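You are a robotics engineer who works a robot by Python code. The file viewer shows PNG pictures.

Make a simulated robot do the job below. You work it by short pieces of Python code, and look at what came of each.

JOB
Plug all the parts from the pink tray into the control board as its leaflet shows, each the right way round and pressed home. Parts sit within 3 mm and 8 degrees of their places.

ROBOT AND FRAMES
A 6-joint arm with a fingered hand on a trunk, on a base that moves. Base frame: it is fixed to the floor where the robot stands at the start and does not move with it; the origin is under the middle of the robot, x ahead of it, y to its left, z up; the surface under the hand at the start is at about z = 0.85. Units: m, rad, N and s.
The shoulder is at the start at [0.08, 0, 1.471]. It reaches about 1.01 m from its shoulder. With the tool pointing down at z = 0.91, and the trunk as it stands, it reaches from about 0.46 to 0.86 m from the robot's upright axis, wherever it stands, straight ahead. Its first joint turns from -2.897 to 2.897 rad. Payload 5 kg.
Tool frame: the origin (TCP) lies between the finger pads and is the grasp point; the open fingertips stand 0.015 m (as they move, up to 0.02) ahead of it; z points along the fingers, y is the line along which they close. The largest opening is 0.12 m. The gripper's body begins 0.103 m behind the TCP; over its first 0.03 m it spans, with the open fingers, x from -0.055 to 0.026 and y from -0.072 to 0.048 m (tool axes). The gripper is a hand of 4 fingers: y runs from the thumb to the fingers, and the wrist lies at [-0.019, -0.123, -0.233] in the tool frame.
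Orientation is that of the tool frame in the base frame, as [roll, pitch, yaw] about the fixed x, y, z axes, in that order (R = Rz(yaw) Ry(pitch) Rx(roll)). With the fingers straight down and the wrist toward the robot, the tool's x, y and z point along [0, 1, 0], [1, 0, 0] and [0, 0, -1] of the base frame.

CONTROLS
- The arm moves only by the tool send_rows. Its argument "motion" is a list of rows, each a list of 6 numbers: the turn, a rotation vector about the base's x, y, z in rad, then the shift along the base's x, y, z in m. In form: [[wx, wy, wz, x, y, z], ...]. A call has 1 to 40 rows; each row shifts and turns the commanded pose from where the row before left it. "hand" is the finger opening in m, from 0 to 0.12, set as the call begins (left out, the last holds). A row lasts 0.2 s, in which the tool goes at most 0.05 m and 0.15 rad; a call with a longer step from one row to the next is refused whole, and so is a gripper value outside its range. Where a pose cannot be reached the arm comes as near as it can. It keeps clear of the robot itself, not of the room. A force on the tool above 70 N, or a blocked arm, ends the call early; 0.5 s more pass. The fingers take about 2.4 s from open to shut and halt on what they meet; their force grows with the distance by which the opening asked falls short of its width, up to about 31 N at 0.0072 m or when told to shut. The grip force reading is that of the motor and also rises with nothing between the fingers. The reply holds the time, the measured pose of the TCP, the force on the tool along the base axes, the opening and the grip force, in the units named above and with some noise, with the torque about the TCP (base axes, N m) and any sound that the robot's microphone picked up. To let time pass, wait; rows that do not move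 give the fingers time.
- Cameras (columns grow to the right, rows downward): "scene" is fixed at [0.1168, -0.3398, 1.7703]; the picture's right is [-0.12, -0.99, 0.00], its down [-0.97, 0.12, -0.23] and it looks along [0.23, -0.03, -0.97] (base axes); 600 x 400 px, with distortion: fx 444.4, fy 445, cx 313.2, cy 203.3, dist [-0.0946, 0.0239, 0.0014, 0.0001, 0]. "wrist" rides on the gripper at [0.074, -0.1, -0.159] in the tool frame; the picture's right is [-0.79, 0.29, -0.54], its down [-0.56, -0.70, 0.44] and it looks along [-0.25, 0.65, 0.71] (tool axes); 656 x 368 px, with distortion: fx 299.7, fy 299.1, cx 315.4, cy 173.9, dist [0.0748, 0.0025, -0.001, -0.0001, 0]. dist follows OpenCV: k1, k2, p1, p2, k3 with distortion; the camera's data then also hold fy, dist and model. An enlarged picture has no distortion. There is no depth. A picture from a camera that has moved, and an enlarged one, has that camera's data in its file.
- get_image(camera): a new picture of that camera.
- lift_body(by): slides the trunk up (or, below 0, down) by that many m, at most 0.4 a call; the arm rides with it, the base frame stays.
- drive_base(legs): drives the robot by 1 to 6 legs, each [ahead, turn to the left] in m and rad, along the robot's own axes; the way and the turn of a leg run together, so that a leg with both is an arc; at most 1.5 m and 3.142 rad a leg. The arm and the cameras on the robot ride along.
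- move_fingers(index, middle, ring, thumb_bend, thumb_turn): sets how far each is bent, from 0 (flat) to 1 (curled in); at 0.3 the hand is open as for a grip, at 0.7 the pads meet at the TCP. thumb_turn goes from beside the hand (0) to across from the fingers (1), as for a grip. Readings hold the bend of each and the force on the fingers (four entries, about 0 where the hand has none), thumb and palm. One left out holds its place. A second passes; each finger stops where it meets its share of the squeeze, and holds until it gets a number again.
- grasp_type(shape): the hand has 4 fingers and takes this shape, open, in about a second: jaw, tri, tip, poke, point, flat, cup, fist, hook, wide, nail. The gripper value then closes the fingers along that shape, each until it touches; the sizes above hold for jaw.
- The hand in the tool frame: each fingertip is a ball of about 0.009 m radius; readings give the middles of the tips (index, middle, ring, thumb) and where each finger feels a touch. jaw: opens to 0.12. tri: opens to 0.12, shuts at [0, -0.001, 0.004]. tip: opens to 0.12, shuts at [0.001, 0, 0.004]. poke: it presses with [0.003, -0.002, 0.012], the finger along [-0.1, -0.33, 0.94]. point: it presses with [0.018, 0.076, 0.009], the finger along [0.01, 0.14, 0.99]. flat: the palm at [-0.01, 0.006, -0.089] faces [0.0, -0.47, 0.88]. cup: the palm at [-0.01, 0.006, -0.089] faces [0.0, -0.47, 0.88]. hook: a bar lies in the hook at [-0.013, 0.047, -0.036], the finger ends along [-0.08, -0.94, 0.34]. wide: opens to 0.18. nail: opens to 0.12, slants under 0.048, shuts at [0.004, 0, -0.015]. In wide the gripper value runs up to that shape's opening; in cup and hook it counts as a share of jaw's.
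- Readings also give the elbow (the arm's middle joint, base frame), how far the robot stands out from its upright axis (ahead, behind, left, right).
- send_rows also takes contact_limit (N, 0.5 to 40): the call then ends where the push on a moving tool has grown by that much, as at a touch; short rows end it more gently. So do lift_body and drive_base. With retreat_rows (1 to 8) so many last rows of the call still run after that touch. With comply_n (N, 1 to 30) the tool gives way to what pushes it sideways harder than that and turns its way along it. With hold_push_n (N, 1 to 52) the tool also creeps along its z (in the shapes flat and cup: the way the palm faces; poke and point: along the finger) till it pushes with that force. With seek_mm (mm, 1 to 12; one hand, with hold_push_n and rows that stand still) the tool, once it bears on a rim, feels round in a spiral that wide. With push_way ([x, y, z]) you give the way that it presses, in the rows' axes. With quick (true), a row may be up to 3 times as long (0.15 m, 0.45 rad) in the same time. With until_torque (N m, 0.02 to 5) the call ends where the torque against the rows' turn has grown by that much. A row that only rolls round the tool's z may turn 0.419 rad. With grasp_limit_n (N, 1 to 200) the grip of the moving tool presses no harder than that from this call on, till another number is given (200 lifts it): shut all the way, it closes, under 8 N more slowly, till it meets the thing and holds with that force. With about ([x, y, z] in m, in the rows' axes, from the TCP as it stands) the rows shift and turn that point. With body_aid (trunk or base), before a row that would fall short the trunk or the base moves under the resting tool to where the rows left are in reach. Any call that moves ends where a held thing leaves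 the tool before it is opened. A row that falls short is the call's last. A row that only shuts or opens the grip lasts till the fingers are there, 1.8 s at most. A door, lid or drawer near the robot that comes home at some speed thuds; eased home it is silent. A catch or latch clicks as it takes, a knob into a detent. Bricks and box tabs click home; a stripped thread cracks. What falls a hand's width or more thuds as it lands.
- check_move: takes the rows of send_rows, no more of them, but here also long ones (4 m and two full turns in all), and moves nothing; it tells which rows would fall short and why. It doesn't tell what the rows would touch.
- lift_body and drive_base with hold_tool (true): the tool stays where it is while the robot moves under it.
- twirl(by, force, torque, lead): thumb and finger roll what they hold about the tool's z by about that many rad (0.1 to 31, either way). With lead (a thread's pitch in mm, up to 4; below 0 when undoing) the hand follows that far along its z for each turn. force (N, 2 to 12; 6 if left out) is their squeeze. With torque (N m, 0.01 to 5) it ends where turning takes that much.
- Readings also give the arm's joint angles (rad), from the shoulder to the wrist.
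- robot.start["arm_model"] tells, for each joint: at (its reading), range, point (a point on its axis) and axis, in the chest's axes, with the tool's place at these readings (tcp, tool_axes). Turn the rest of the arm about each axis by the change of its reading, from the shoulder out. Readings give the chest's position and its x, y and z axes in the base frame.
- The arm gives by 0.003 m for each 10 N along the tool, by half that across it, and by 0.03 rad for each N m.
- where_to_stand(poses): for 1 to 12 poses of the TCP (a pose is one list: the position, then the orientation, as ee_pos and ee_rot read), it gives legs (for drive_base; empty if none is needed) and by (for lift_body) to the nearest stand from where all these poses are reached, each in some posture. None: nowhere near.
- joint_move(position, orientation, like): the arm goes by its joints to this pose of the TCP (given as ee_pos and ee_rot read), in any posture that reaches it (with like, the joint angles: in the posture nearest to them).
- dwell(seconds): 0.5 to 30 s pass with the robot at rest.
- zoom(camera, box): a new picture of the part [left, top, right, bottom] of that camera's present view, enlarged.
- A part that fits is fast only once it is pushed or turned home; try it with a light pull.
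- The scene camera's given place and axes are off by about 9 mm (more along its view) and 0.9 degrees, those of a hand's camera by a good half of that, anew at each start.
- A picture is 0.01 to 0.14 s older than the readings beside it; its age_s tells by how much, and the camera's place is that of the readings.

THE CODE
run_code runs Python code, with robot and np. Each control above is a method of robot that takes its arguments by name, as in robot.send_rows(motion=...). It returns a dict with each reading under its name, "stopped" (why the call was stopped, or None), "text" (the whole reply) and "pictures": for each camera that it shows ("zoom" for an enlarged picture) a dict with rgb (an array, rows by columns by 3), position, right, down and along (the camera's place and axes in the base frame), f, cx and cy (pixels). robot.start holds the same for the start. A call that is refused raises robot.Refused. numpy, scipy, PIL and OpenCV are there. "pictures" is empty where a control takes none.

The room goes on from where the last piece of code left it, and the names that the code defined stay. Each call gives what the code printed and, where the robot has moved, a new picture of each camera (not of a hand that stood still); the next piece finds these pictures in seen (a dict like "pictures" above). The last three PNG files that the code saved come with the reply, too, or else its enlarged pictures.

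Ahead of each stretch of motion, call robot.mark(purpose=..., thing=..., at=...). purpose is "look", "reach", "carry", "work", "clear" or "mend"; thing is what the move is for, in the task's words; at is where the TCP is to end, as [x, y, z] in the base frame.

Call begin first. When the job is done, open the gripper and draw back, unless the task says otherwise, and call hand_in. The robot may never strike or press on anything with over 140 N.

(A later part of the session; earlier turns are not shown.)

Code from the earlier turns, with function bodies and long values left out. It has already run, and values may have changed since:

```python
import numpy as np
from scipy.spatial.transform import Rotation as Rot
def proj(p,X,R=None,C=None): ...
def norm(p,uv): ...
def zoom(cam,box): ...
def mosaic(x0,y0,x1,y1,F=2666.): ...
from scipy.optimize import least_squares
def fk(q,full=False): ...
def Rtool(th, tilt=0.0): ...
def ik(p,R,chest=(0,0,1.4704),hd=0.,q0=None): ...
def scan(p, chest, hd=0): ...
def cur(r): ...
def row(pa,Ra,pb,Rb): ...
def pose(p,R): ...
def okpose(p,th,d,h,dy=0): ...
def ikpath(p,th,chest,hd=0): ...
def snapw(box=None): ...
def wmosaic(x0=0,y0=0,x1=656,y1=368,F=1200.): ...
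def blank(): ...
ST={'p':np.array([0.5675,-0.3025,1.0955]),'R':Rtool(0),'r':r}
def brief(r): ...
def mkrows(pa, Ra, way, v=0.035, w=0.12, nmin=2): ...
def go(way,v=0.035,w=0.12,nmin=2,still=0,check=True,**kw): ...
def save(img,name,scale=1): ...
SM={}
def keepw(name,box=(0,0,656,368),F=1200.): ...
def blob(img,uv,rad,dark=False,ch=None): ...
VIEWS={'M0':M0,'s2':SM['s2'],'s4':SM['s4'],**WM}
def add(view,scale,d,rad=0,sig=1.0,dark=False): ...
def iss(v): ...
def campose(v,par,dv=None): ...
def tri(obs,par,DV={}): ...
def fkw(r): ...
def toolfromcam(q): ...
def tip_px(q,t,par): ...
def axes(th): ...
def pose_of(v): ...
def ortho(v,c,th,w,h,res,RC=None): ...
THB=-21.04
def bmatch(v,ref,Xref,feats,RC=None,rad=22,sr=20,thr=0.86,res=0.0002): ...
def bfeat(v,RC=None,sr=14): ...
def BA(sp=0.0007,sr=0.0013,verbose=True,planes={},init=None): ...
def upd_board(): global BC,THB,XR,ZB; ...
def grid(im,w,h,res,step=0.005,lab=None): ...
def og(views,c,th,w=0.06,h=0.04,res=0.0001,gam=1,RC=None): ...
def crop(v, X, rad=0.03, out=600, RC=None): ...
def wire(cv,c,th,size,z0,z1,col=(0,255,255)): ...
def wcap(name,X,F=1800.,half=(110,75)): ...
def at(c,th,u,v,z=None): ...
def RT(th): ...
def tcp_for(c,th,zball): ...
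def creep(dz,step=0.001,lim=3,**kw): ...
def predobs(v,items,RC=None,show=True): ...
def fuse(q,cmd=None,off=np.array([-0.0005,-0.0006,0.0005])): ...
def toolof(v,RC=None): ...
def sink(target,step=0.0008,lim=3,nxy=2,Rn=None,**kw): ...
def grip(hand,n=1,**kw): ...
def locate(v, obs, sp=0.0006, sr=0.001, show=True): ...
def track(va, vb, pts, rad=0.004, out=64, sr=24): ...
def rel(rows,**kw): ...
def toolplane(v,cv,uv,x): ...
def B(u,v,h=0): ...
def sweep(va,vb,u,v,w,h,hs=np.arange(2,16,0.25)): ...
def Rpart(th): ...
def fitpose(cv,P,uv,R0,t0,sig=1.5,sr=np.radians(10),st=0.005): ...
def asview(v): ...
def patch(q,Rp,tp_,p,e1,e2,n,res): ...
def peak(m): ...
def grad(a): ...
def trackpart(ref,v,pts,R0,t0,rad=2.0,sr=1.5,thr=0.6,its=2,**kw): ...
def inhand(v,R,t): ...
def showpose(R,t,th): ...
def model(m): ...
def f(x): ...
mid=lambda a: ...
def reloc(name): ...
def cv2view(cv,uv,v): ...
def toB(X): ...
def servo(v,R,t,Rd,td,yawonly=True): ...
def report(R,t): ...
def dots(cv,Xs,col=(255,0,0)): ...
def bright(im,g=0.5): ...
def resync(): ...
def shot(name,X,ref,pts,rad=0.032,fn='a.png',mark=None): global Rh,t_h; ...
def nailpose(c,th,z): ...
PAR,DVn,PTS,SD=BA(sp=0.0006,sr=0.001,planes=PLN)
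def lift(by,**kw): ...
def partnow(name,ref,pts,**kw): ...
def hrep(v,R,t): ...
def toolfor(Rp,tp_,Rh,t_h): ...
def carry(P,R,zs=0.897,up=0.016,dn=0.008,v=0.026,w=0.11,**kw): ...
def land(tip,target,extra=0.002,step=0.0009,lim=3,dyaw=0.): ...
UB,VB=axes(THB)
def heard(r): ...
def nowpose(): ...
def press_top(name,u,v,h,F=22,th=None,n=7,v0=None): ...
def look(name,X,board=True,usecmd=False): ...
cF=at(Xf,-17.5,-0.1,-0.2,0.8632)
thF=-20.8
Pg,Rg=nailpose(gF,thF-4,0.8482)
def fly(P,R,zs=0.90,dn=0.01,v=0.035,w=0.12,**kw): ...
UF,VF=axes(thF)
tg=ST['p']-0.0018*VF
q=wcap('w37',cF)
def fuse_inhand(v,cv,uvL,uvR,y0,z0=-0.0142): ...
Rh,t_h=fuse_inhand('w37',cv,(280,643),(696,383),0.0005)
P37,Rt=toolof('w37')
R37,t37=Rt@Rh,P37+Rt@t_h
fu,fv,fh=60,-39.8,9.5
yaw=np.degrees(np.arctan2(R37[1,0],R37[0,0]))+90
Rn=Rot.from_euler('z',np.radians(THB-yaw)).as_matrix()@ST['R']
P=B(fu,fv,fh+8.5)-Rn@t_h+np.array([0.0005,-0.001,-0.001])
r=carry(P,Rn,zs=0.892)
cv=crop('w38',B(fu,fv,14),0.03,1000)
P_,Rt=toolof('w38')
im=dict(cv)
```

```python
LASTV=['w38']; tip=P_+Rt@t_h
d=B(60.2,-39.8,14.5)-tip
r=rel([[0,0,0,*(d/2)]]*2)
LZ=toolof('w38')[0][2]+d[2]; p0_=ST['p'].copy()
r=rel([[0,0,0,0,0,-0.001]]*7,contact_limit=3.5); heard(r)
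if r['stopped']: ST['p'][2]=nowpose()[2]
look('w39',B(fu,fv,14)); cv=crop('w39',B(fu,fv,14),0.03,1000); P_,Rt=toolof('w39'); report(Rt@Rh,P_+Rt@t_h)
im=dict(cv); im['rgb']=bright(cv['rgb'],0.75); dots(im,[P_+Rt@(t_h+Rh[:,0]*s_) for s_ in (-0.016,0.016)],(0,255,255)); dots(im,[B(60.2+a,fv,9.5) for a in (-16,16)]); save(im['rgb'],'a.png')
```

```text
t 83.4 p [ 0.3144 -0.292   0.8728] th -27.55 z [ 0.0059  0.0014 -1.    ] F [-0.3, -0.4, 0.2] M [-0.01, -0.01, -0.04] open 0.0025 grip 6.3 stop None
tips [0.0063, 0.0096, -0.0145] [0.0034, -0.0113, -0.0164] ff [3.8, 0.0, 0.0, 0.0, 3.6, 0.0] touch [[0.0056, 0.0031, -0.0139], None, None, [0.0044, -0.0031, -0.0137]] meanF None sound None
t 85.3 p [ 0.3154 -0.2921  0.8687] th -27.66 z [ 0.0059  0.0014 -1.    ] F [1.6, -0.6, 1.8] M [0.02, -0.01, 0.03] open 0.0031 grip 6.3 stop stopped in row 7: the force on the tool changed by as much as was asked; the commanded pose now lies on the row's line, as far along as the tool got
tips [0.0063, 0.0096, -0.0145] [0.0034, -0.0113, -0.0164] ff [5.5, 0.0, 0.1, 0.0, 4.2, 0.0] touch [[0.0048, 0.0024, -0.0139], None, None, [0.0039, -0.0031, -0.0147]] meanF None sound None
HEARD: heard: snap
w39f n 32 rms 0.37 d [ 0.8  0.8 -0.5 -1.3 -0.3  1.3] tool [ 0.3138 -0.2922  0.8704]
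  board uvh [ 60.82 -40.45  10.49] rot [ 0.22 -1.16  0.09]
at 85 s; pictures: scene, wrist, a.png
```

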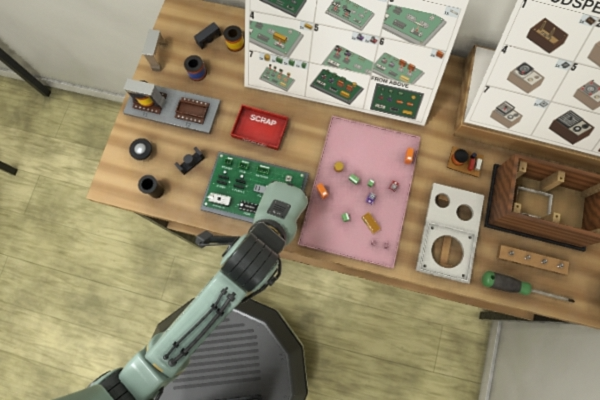

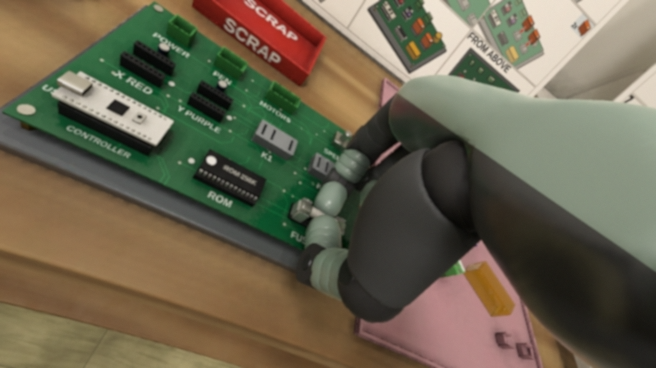

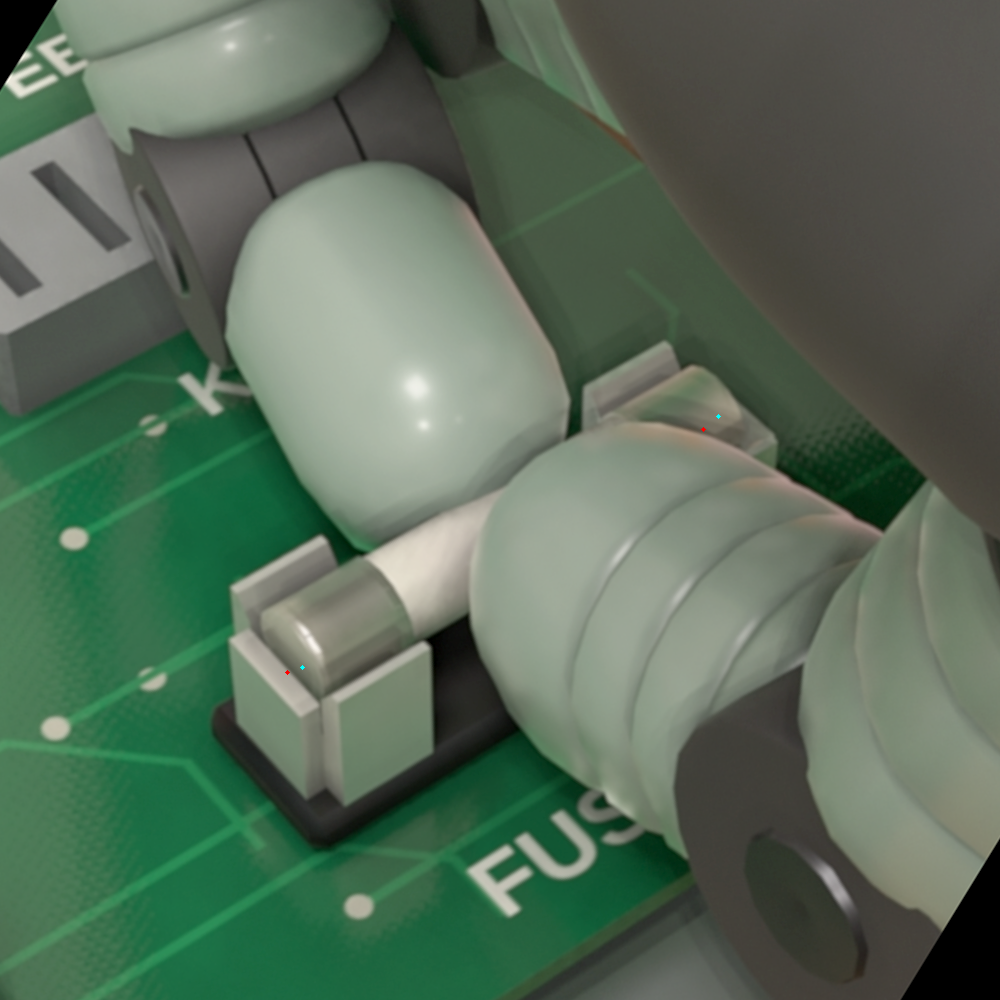

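```python
SM['s39']=mosaic(300,140,425,265); VIEWS['s39']=SM['s39']
cC=at(cF,thF,-28.5,38.5,0.8712); thC=thF-41.5
save(og(['s39','w34f'],cC,thC,0.06,0.04,0.00008),'a.png')
```

```text
at 85 s; pictures: a.png
```

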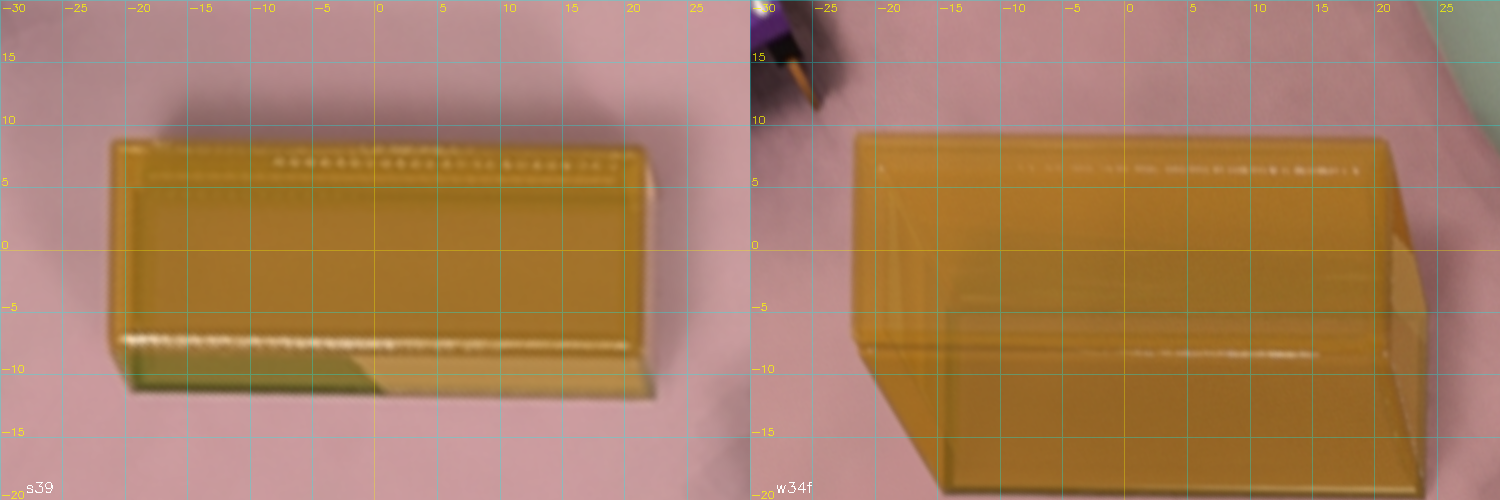

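```python
cC=at(cC,thC,0.2,0.3,0.8715); thC-=0.8
robot.mark(purpose='clear',thing='fuse',at=list(map(float,ST['p']+[0,0,0.016])))
ST['p']=(toolof('w39')[0]+nowpose())/2-[0,0,0.0008]
r=rel([[0]*6,[0,0,0,0,0,0.005],[0,0,0,0,0,0.011]],hand=0.011)
q=wcap('w40',B(fu,fv,10)); fuse(q); save(bright(crop('w40',B(fu,fv,10),0.03,700)['rgb'],0.75),'b.png')
NAILC=np.array([0.0042,-0.0005,0])
Pg,Rg=nailpose(cC,thC,0.8512)
robot.mark(purpose='reach',thing='fuse cover',at=list(map(float,Pg)))
r=fly(Pg+[0,0,0.02],Rg,zs=0.893,hand=0.025)
ST['p']=0.4*ST['p']+0.6*nowpose()
r=go([(Pg+[0,0,0.012],Rg),(Pg,Rg)],v=0.006,contact_limit=2.5)
look('w41',cC,board=False); print(ST['p'],toolof('w41')[0],r['fingertips'])
save(crop('w41',cC-[0,0,0.006],0.035,900)['rgb'],'a.png'); save(og(['w41'],cC,thC,0.07,0.05),'c.png')
```

```text
t 87.2 p [ 0.3138 -0.2914  0.885 ] th -27.55 z [ 0.005  -0.0004 -1.    ] F [0.1, 0.3, -0.6] M [0.01, -0.02, 0.01] open 0.0101 grip 0.1 stop None
tips [0.0052, 0.0162, -0.0144] [0.0026, -0.0153, -0.0157] ff [0.0, 0.0, 0.0, 0.0, 0.0, 0.0] touch None meanF None sound None
t 89.5 p [ 0.271  -0.4838  0.8723] th -65.02 z [ 0.0061  0.0035 -1.    ] F [-0.2, -0.3, 0.2] M [-0.02, -0.04, -0.01] open 0.024 grip 0.0 stop None
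t 90.9 p [ 0.2733 -0.4827  0.8514] th -65.02 z [ 0.0061  0.0035 -1.    ] F [-1.1, 0.2, 0.8] M [0.05, -0.03, 0.01] open 0.024 grip 0.1 stop None
[ 0.2729 -0.4839  0.8512] [ 0.2732 -0.483   0.8509] [[0.0039, 0.0218, -0.0144], [-0.0109, -0.0037, -0.0561], [-0.0321, -0.0089, -0.0665], [0.0035, -0.022, -0.0161]]
at 91 s; pictures: scene, wrist, b.png, a.png, c.png
```

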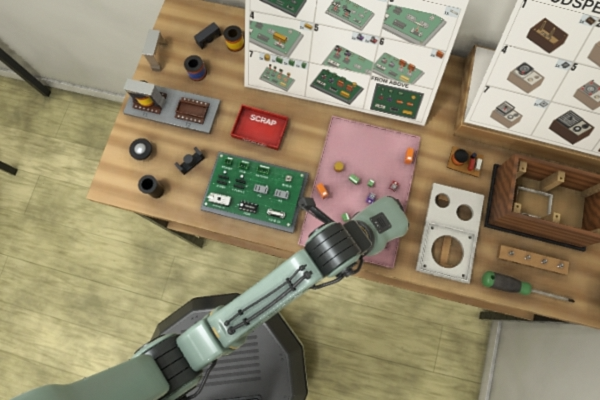

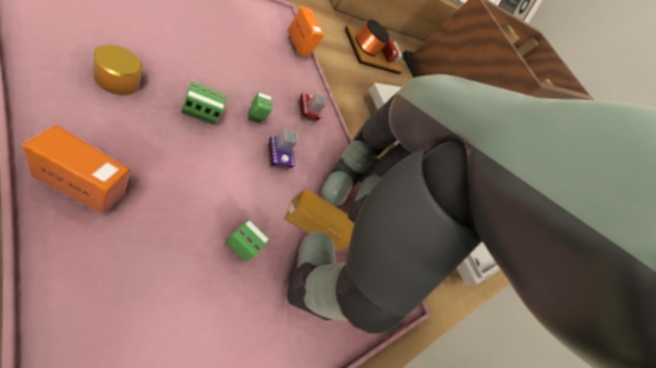

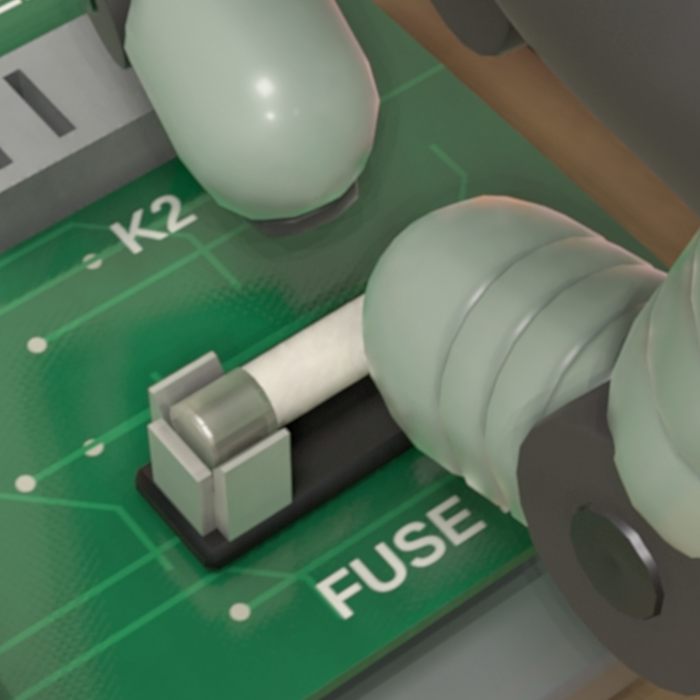

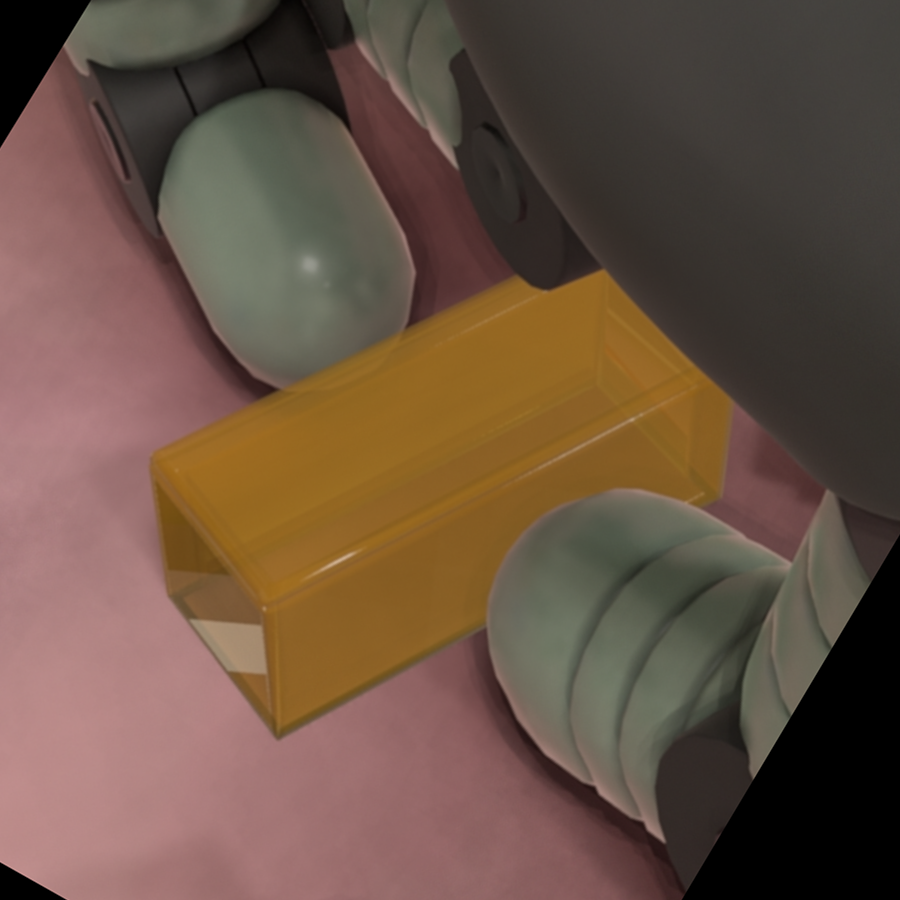

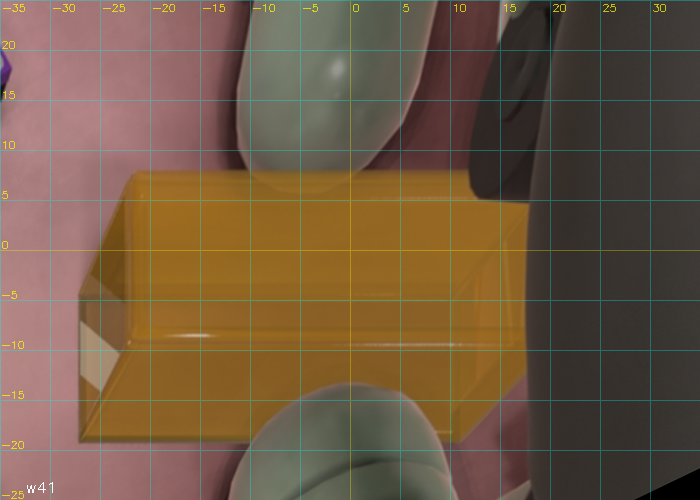

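```python
r=grip(0.0,grasp_limit_n=9)
robot.mark(purpose='carry',thing='fuse cover',at=list(map(float,B(60,-39.8,-3))))
r=rel([[0,0,0,0,0,0.003],[0,0,0,0,0,0.006],[0,0,0,0,0,0.007],[0]*6])
q=wcap('w42',cC+[0,0,0.008]); fuse(q); CV=crop('w42',cC+[0,0,0.008],0.032,1100); save(CV['rgb'],'a.png')
```

```text
t 92.2 p [ 0.2734 -0.4828  0.8515] th -65.02 z [ 0.007   0.0015 -1.    ] F [-0.1, -0.4, -0.1] M [-0.03, 0.04, -0.03] open 0.0126 grip 9.0 stop None
tips [0.0045, 0.0138, -0.0152] [0.0029, -0.018, -0.0172] ff [6.6, 0.0, 0.1, 0.0, 6.5, 0.0] touch [[0.0031, 0.0076, -0.0142], None, None, [0.0026, -0.0101, -0.0155]]
t 93.2 p [ 0.273  -0.4844  0.8668] th -65.02 z [ 0.007   0.0015 -1.    ] F [-0.1, 0.1, -0.5] M [0.01, 0.0, 0.04] open 0.0107 grip 8.9 stop None
tips [0.0052, 0.0138, -0.0143] [0.0033, -0.0167, -0.0169] ff [7.2, 0.0, 0.1, 0.1, 7.2, 0.0] touch [[0.0031, 0.0067, -0.0132], None, None, [0.0031, -0.0101, -0.0156]] meanF None sound None
at 93 s; pictures: scene, wrist, a.png
```

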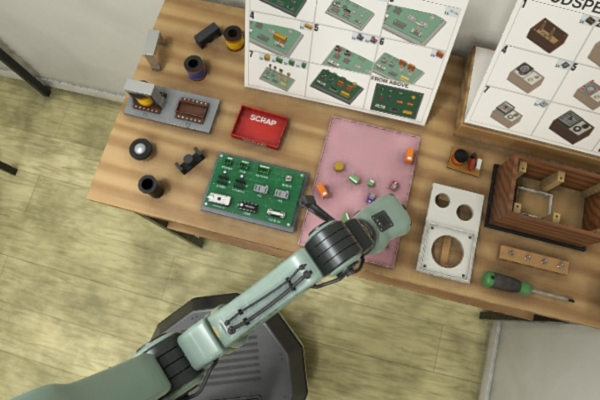

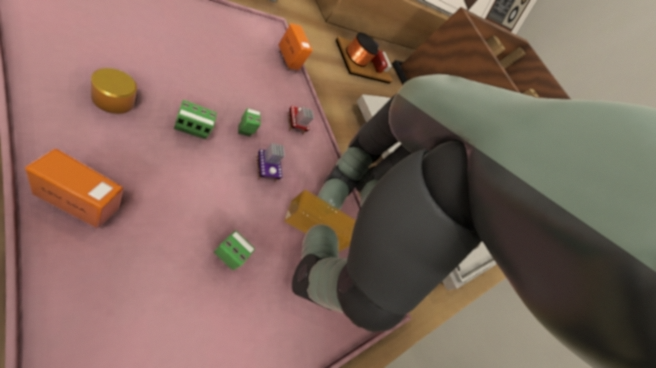

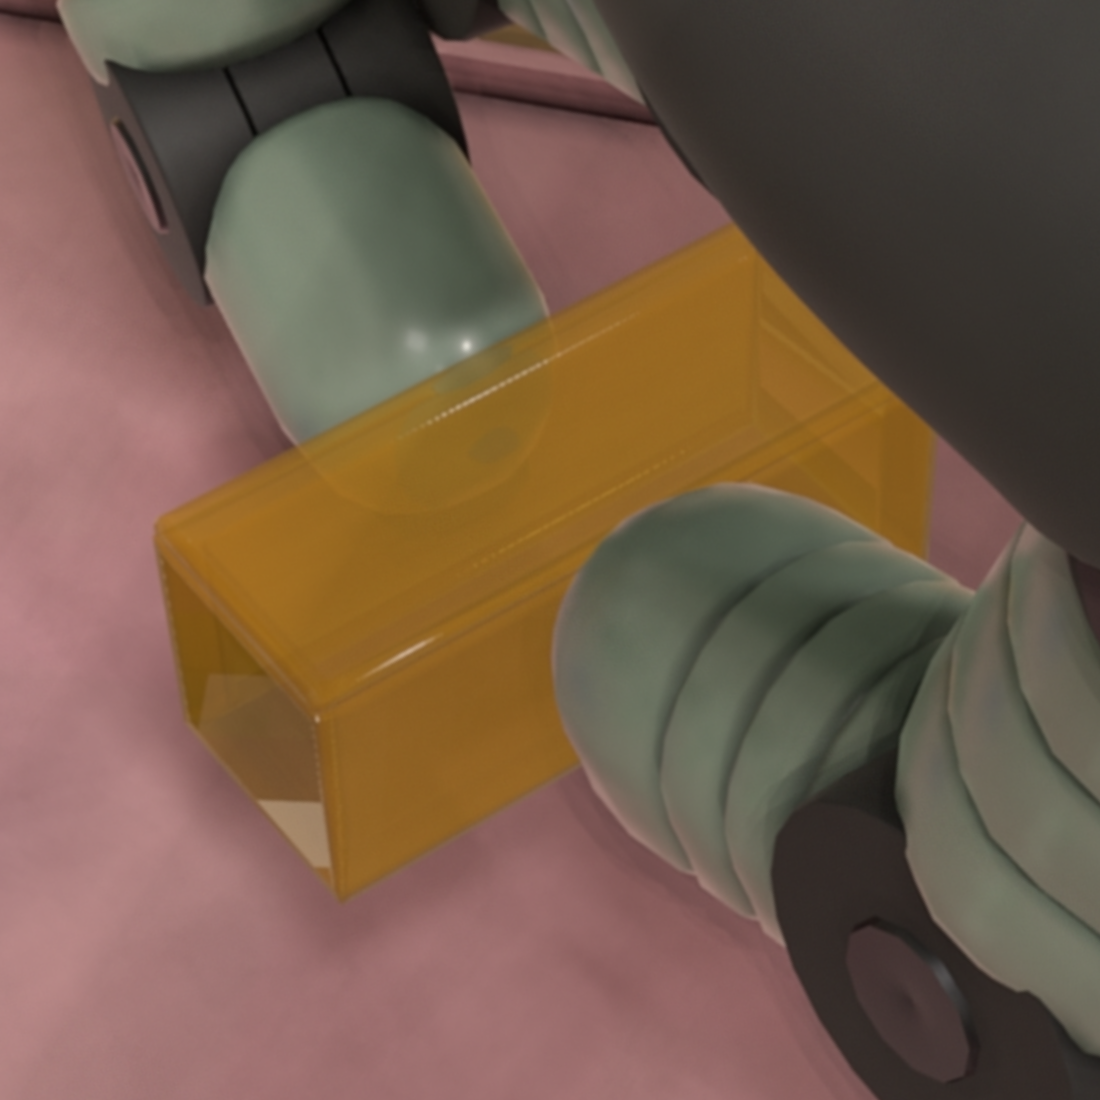

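```python
def fitgen(v,cv,pts,edges,R0,t0,ytouch=None,sig=1.5,sy=0.0005,sr=6):
    # pts: [(p_mm,uv)], edges: [(a_mm,b_mm,uv)], pose in the tool frame
    P,Rt=toolof(v)
    def f(x):
        R=R0@Rot.from_rotvec(x[:3]).as_matrix(); t=t0+x[3:]; W=lambda p:proj(cv,P+Rt@(R@(np.array(p,float)*1e-3)+t)); res=[]
        for p,uv in pts: res+=list((W(p)-uv)/sig)
        for a,b,uv in edges:
            A,Bb=W(a),W(b); d=(Bb-A)/np.linalg.norm(Bb-A); e=np.array(uv)-A; res.append((d[0]*e[1]-d[1]*e[0])/sig)
        res+=list(x[:3]/np.radians(sr))+list(x[3:]/0.004)
        if ytouch is not None: res.append(((R@np.array(ytouch[0])*1e-3+t)[1]-ytouch[1])/sy)
        return np.array(res)
    s=least_squares(f,np.zeros(6),x_scale=[.01]*3+[.001]*3,loss='soft_l1',f_scale=2); sd=np.sqrt(np.diag(np.linalg.inv(s.jac.T@s.jac)))
    R=R0@Rot.from_rotvec(s.x[:3]).as_matrix(); t=t0+s.x[3:]
    print('res',s.fun[:-7 if ytouch else -6].round(1),s.fun[-1].round(1),'\n inhand t',(t*1e3).round(2),'rot',np.degrees(Rot.from_matrix(FL.T@R).as_rotvec()).round(2),'sd',np.degrees(sd[:3]).round(2),(sd[3:]*1e3).round(2))
    return R,t
FL=np.diag([-1,1,-1.])
a,b,h=21.5,8.4,17.0; ch=0.25
pts=[((-a+ch/2,b-ch/2,-ch),(156,525)),((-a+ch,-b+ch,-ch),(318,718)),((-a,-b,-h),(343,901)),((-a,b,-h),(190,725))]
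edg=[((-a,b-ch/2,-ch/2),(a,b-ch/2,-ch/2),(735,223)),((-a,b-ch/2,-ch/2),(a,b-ch/2,-ch/2),(420,383)),((a,-b,0),(a,-b,-h),(934,440)),((a,-b,0),(a,-b,-h),(928,550)),((-a,-b,-h),(a,-b,-h),(580,767))]
fitgen('w42',CV,pts,edg,FL,np.array([0.004,-0.001,-0.0205]))
Rh,t_h=fitgen('w42',CV,pts,edg,FL,np.array([0.004,-0.001,-0.0205]),ytouch=((0,0,-6),-0.0017+0.0008))
```

```text
res [-0.4  4.7 -0.1 -4.   0.5  1.9 -1.  -2.5  0.4 -4.   0.9  0.1  2. ] 0.2 
 inhand t [  3.72  -0.05 -19.84] rot [-3.05 -1.19  3.74] sd [0.61 0.39 0.21] [0.14 0.25 0.35]
res [-0.5  4.6  0.  -4.   0.4  2.1 -1.2 -2.4  0.4 -3.9  1.1  0.2  1.8] 0.9 
 inhand t [  3.77  -0.15 -19.97] rot [-3.05 -1.13  3.78] sd [0.61 0.39 0.2 ] [0.13 0.24 0.34]
at 93 s; pictures: none, as the robot has not moved
```

```python
def coverfit(v,cv,c4,far,right,bot,yt,a=21.5,bt=8.75,bb=8.45,h=17.0):
    pts=[((-a,bt,-.1),c4[0]),((-a+.2,-bt+.2,-.2),c4[1]),((-a,-bb,-h),c4[2]),((-a,bb,-h),c4[3])]
    edg=[((-a,bt,-.2),(a,bt,-.2),u) for u in far]+[((a,-bt,0),(a,-bb,-h),u) for u in right]+[((-a,-bb,-h),(a,-bb,-h),u) for u in bot]
    return fitgen(v,cv,pts,edg,FL,np.array([0.004,-0.001,-0.0205]),ytouch=((0,0,-6),yt),sig=2)
Rh,t_h=coverfit('w42',CV,[(156,525),(318,718),(343,901),(190,725)],[(735,223),(420,383)],[(934,440),(928,550)],[(580,767)],-0.0009)
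ST['p']=(nowpose()+ST['p'])/2
P,R=toolfor(Rpart(THB),B(60.2,-39.8,17+12.8+3),Rh,t_h); P=P+[0,-0.0005,-0.0012]; print(P)
r=carry(P,R,zs=0.897); print(r['touch'],r['finger forces'])
look('w43',B(fu,fv,20)); cv=crop('w43',B(fu,fv,18),0.034,1100); CV=cv; P_,Rt=toolof('w43'); report(Rt@Rh,P_+Rt@t_h); print(toB(P_+Rt@(t_h-Rh[:,2]*0.017)))
im=dict(cv); im['rgb']=bright(cv['rgb'],0.75); dots(im,[P_+Rt@(t_h+Rh@np.array(p)*1e-3) for p in [(-21.5,8.75,0),(-21.5,-8.75,0),(-21.5,-8.45,-17),(-21.5,8.45,-17),(21.5,-8.75,0),(21.5,-8.45,-17)]],(0,255,255)); dots(im,[B(60.2+a_,fv+b_,0) for a_ in (-19,19) for b_ in (-5.75,5.75)]); save(im['rgb'],'a.png')
```

```text
res [-3.   1.   0.7 -1.3  0.1  1.5 -0.2 -1.6  0.3 -1.8  1.3  0.   0.7] 2.1 
 inhand t [  3.43   0.49 -18.93] rot [-3.49 -1.09  3.39] sd [0.47 0.32 0.24] [0.17 0.29 0.41]
[ 0.3167 -0.2912  0.8854]
t 96.0 p [ 0.3173 -0.2914  0.886 ] th -24.89 z [ 0.0672 -0.0014 -0.9977] F [-0.5, 1.1, -1.1] M [-0.01, -0.01, -0.05] open 0.0106 grip 9.2 stop None
[[0.0027, 0.0077, -0.013], None, None, [0.0034, -0.0099, -0.0149]] [7.1, 0.0, 0.1, 0.1, 7.2, 0.0]
w43f n 33 rms 0.31 d [ 0.3  0.4 -0.2 -1.7 -0.2  0.9] tool [ 0.3154 -0.2924  0.8864]
  board uvh [ 62.43 -40.4   32.53] rot [ 0.16  0.3  -0.17]
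[ 62.3437 -40.356   15.5336]
at 96 s; pictures: scene, wrist, a.png
```

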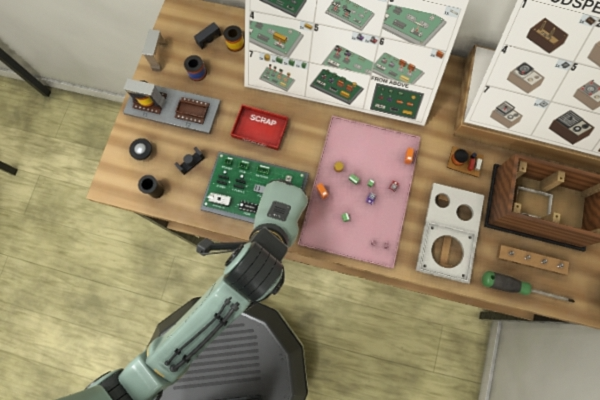

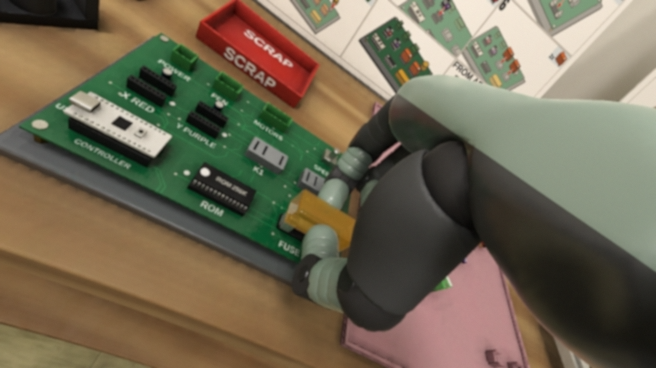

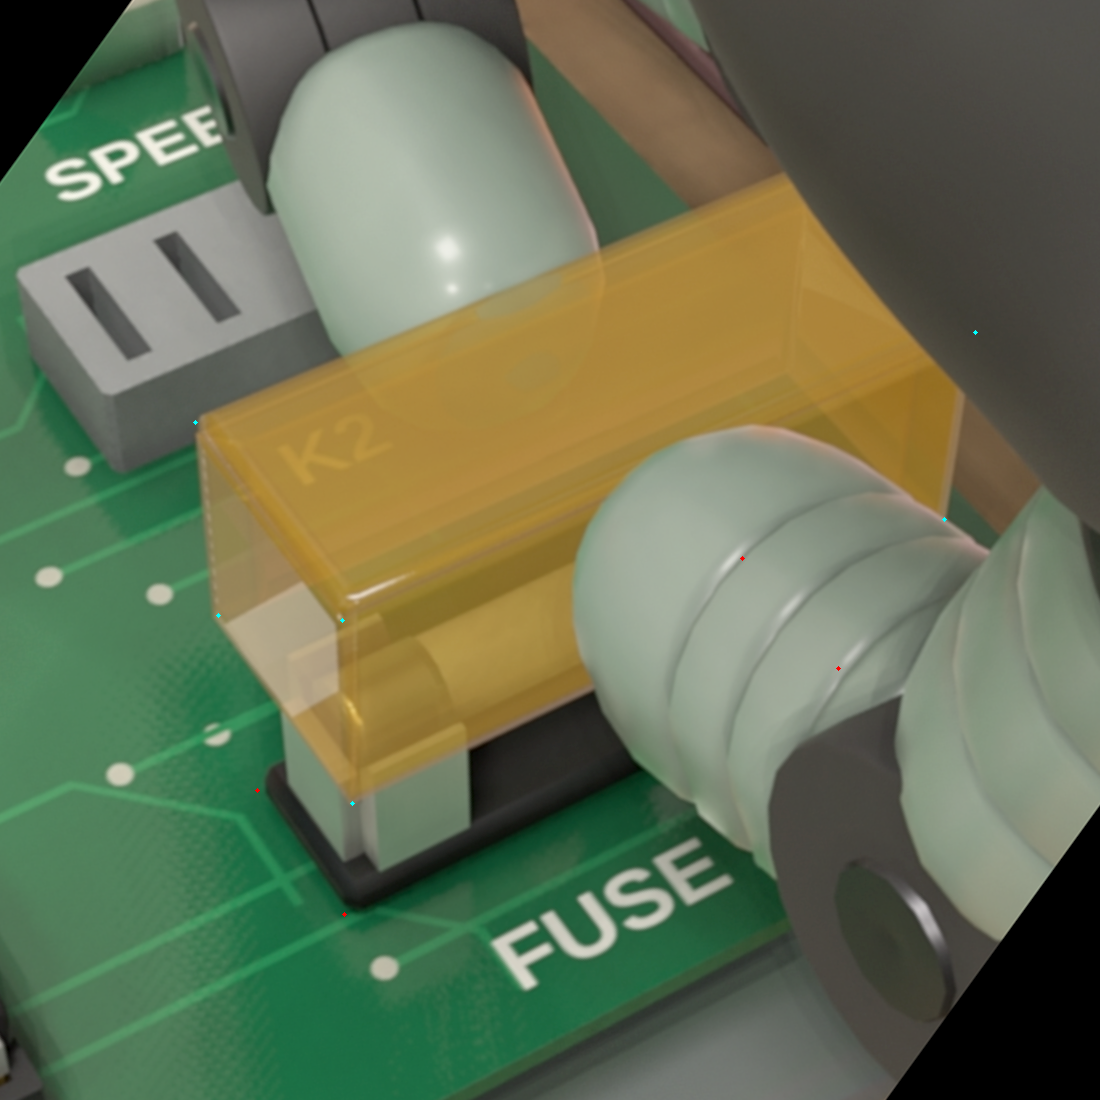

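```python
d=(-1.7*UB+0.9*VB)*1e-3+[0,0,-0.002]
r=rel([[0,0,0,*(d/2)]]*2+[[0,0,0,0,0,-0.0015]]*6+[[0,0,0,0,0,-0.001]]*8,contact_limit=4); heard(r)
if r['stopped']: ST['p']=np.r_[(ST['p']+d)[:2],nowpose()[2]]
look('w44',B(fu,fv,12)); cv=crop('w44',B(fu,fv,10),0.034,1100); CV=cv; P_,Rt=toolof('w44'); report(Rt@Rh,P_+Rt@t_h); print(toB(P_+Rt@(t_h-Rh[:,2]*0.017)))
im=dict(cv); im['rgb']=bright(cv['rgb'],0.75); dots(im,[P_+Rt@(t_h+Rh@np.array(p)*1e-3) for p in [(-21.5,8.75,0),(-21.5,-8.75,0),(-21.5,-8.45,-17),(-21.5,8.45,-17),(21.5,-8.75,0),(21.5,-8.45,-17)]],(0,255,255)); dots(im,[B(60.2+a_,fv+b_,0) for a_ in (-21.5,21.5) for b_ in (-8.45,8.45)]); save(im['rgb'],'a.png')
```

```text
t 99.8 p [ 0.3179 -0.2906  0.868 ] th -24.88 z [ 0.065  -0.0037 -0.9979] F [0.2, -1.2, 1.7] M [0.01, -0.03, 0.03] open 0.0116 grip 9.0 stop stopped in row 16: the force on the tool changed by as much as was asked; the commanded pose now lies on the row's line, as far along as the tool got
tips [0.0051, 0.0126, -0.0153] [0.0043, -0.019, -0.0172] ff [7.9, 0.0, 0.0, 0.0, 7.4, 0.0] touch [[0.0033, 0.0066, -0.0131], None, None, [0.0031, -0.0097, -0.0161]] meanF None sound None
HEARD: None
w44f n 29 rms 0.30 d [ 0.5 -0.4 -0.5 -1.3 -0.1  2.4] tool [ 0.3171 -0.2906  0.8703]
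  board uvh [ 60.04 -39.39  16.43] rot [ 0.08  0.27 -0.21]
[ 59.9597 -39.3718  -0.5701]
at 100 s; pictures: scene, wrist, a.png
```

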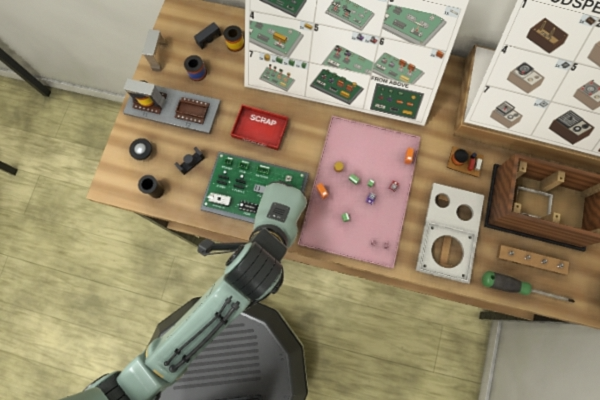

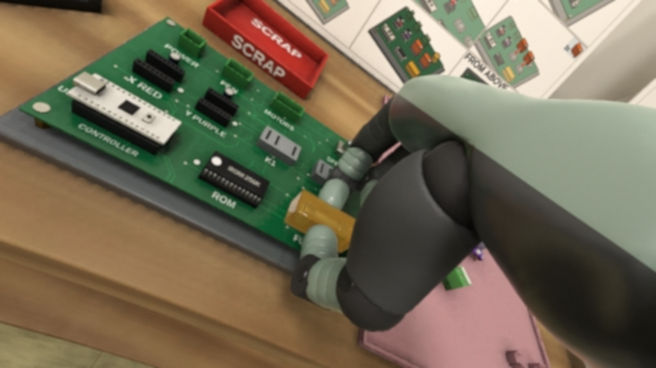

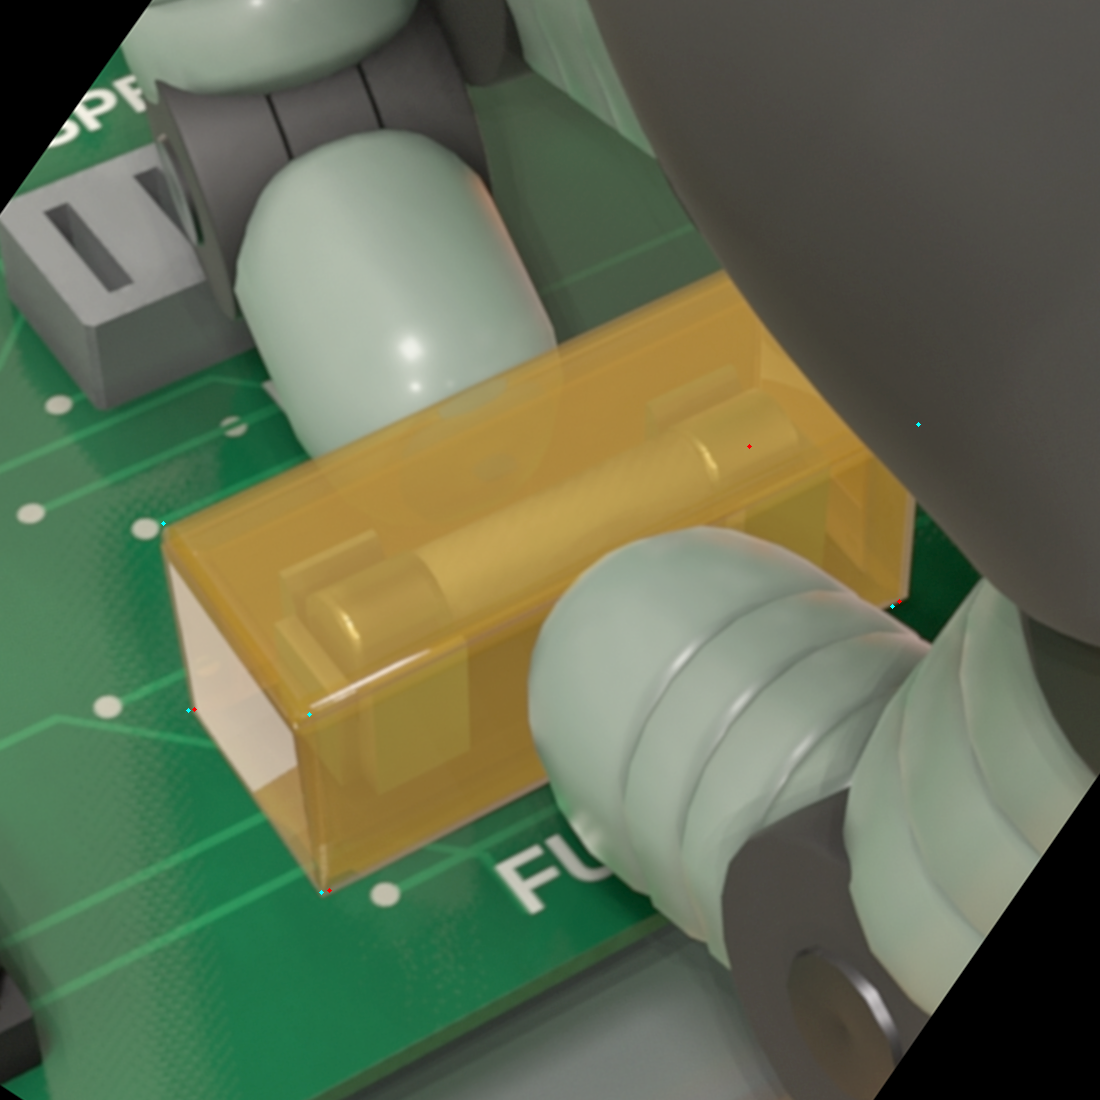

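```python
robot.mark(purpose='work',thing='fuse cover',at=list(map(float,ST['p']-[0,0,0.001])))
r=rel([[0]*6]*5,hold_push_n=10,push_way=[0,0,-1]); heard(r)
look('w45',B(fu,fv,12)); cv=crop('w45',B(fu,fv,10),0.034,1100)
im=dict(cv); im['rgb']=bright(cv['rgb'],0.75); dots(im,[B(60.2+a_,fv+b_,h_) for a_ in (-21.5,21.5) for b_ in (-8.45,8.45) for h_ in (0,17)]); save(im['rgb'],'a.png')
```

```text
t 100.9 p [ 0.3195 -0.2912  0.8679] th -24.91 z [ 0.0767 -0.0069 -0.997 ] F [0.6, -2.6, 10.4] M [0.01, -0.16, 0.05] open 0.0122 grip 9.2 stop None
tips [0.0051, 0.0126, -0.0153] [0.0043, -0.019, -0.0172] ff [17.4, 0.0, 0.1, 0.1, 7.6, 0.0] touch [[0.0028, 0.0069, -0.0126], None, None, [0.0017, -0.0101, -0.0157]] meanF [-0.16, -2.65, 7.3] sound None
HEARD: heard: snap
w45f n 29 rms 0.32 d [ 0.5  0.3  0.  -1.4 -0.2  1.1] tool [ 0.3174 -0.291   0.8688]
at 101 s; pictures: scene, wrist, a.png
```

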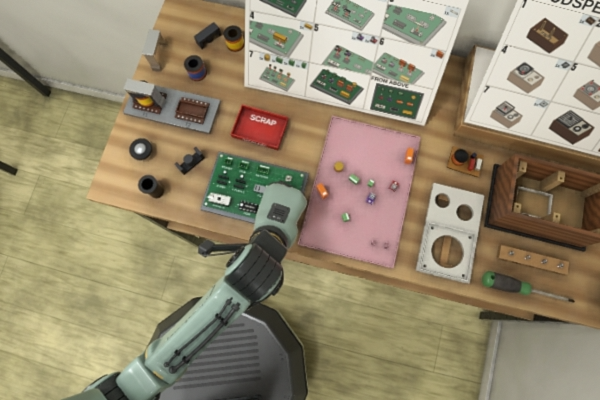

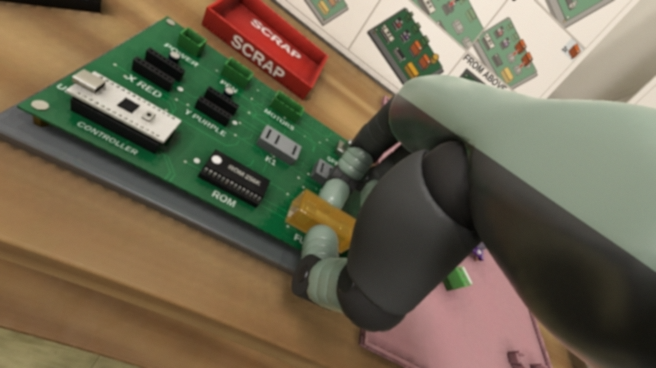

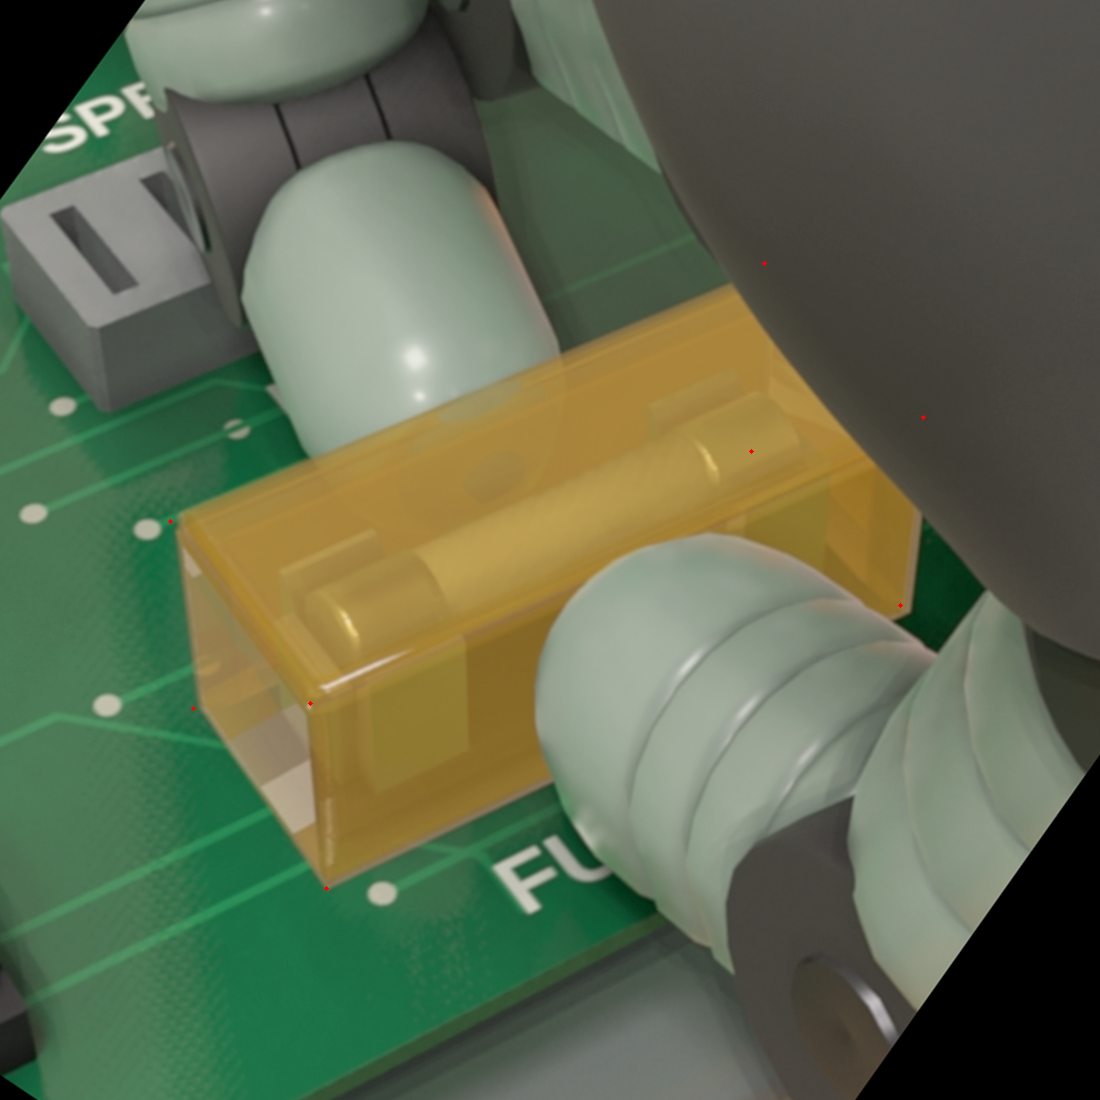

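```python
tp3=[PTS[n] for n in ('rel1','ppot','rpot','p3a','p3c','p4a','p4d','p2a','rel2')]
locate('w41f',track('w4','w41f',tp3,rad=0.003))
cRed=at(PTS['rpot'],-25.5,0,-5,0.8635); cPur=at(PTS['ppot'],-117.5,-5,0,0.8635)
a=og(['s39','w41f'],cRed,64.5,0.04,0.03,0.00006); b=og(['s39','w41f'],cPur,-117.5,0.04,0.03,0.00006)
save(np.vstack([a,b]),'a.png')
save(np.hstack([crop('w41f',cRed,0.018,600)['rgb'],crop('w41f',cPur,0.018,600)['rgb']]),'b.png')
print(PTS['rpot'],PTS['ppot'])
```

```text
w41f n 5 rms 0.45 d [ 0.1  0.1  0.2 -0.2 -0.8 -0.3] tool [ 0.2731 -0.4838  0.8506]
[ 0.3567 -0.5473  0.8646] [ 0.3232 -0.4856  0.8653]
at 101 s; pictures: a.png, b.png
```

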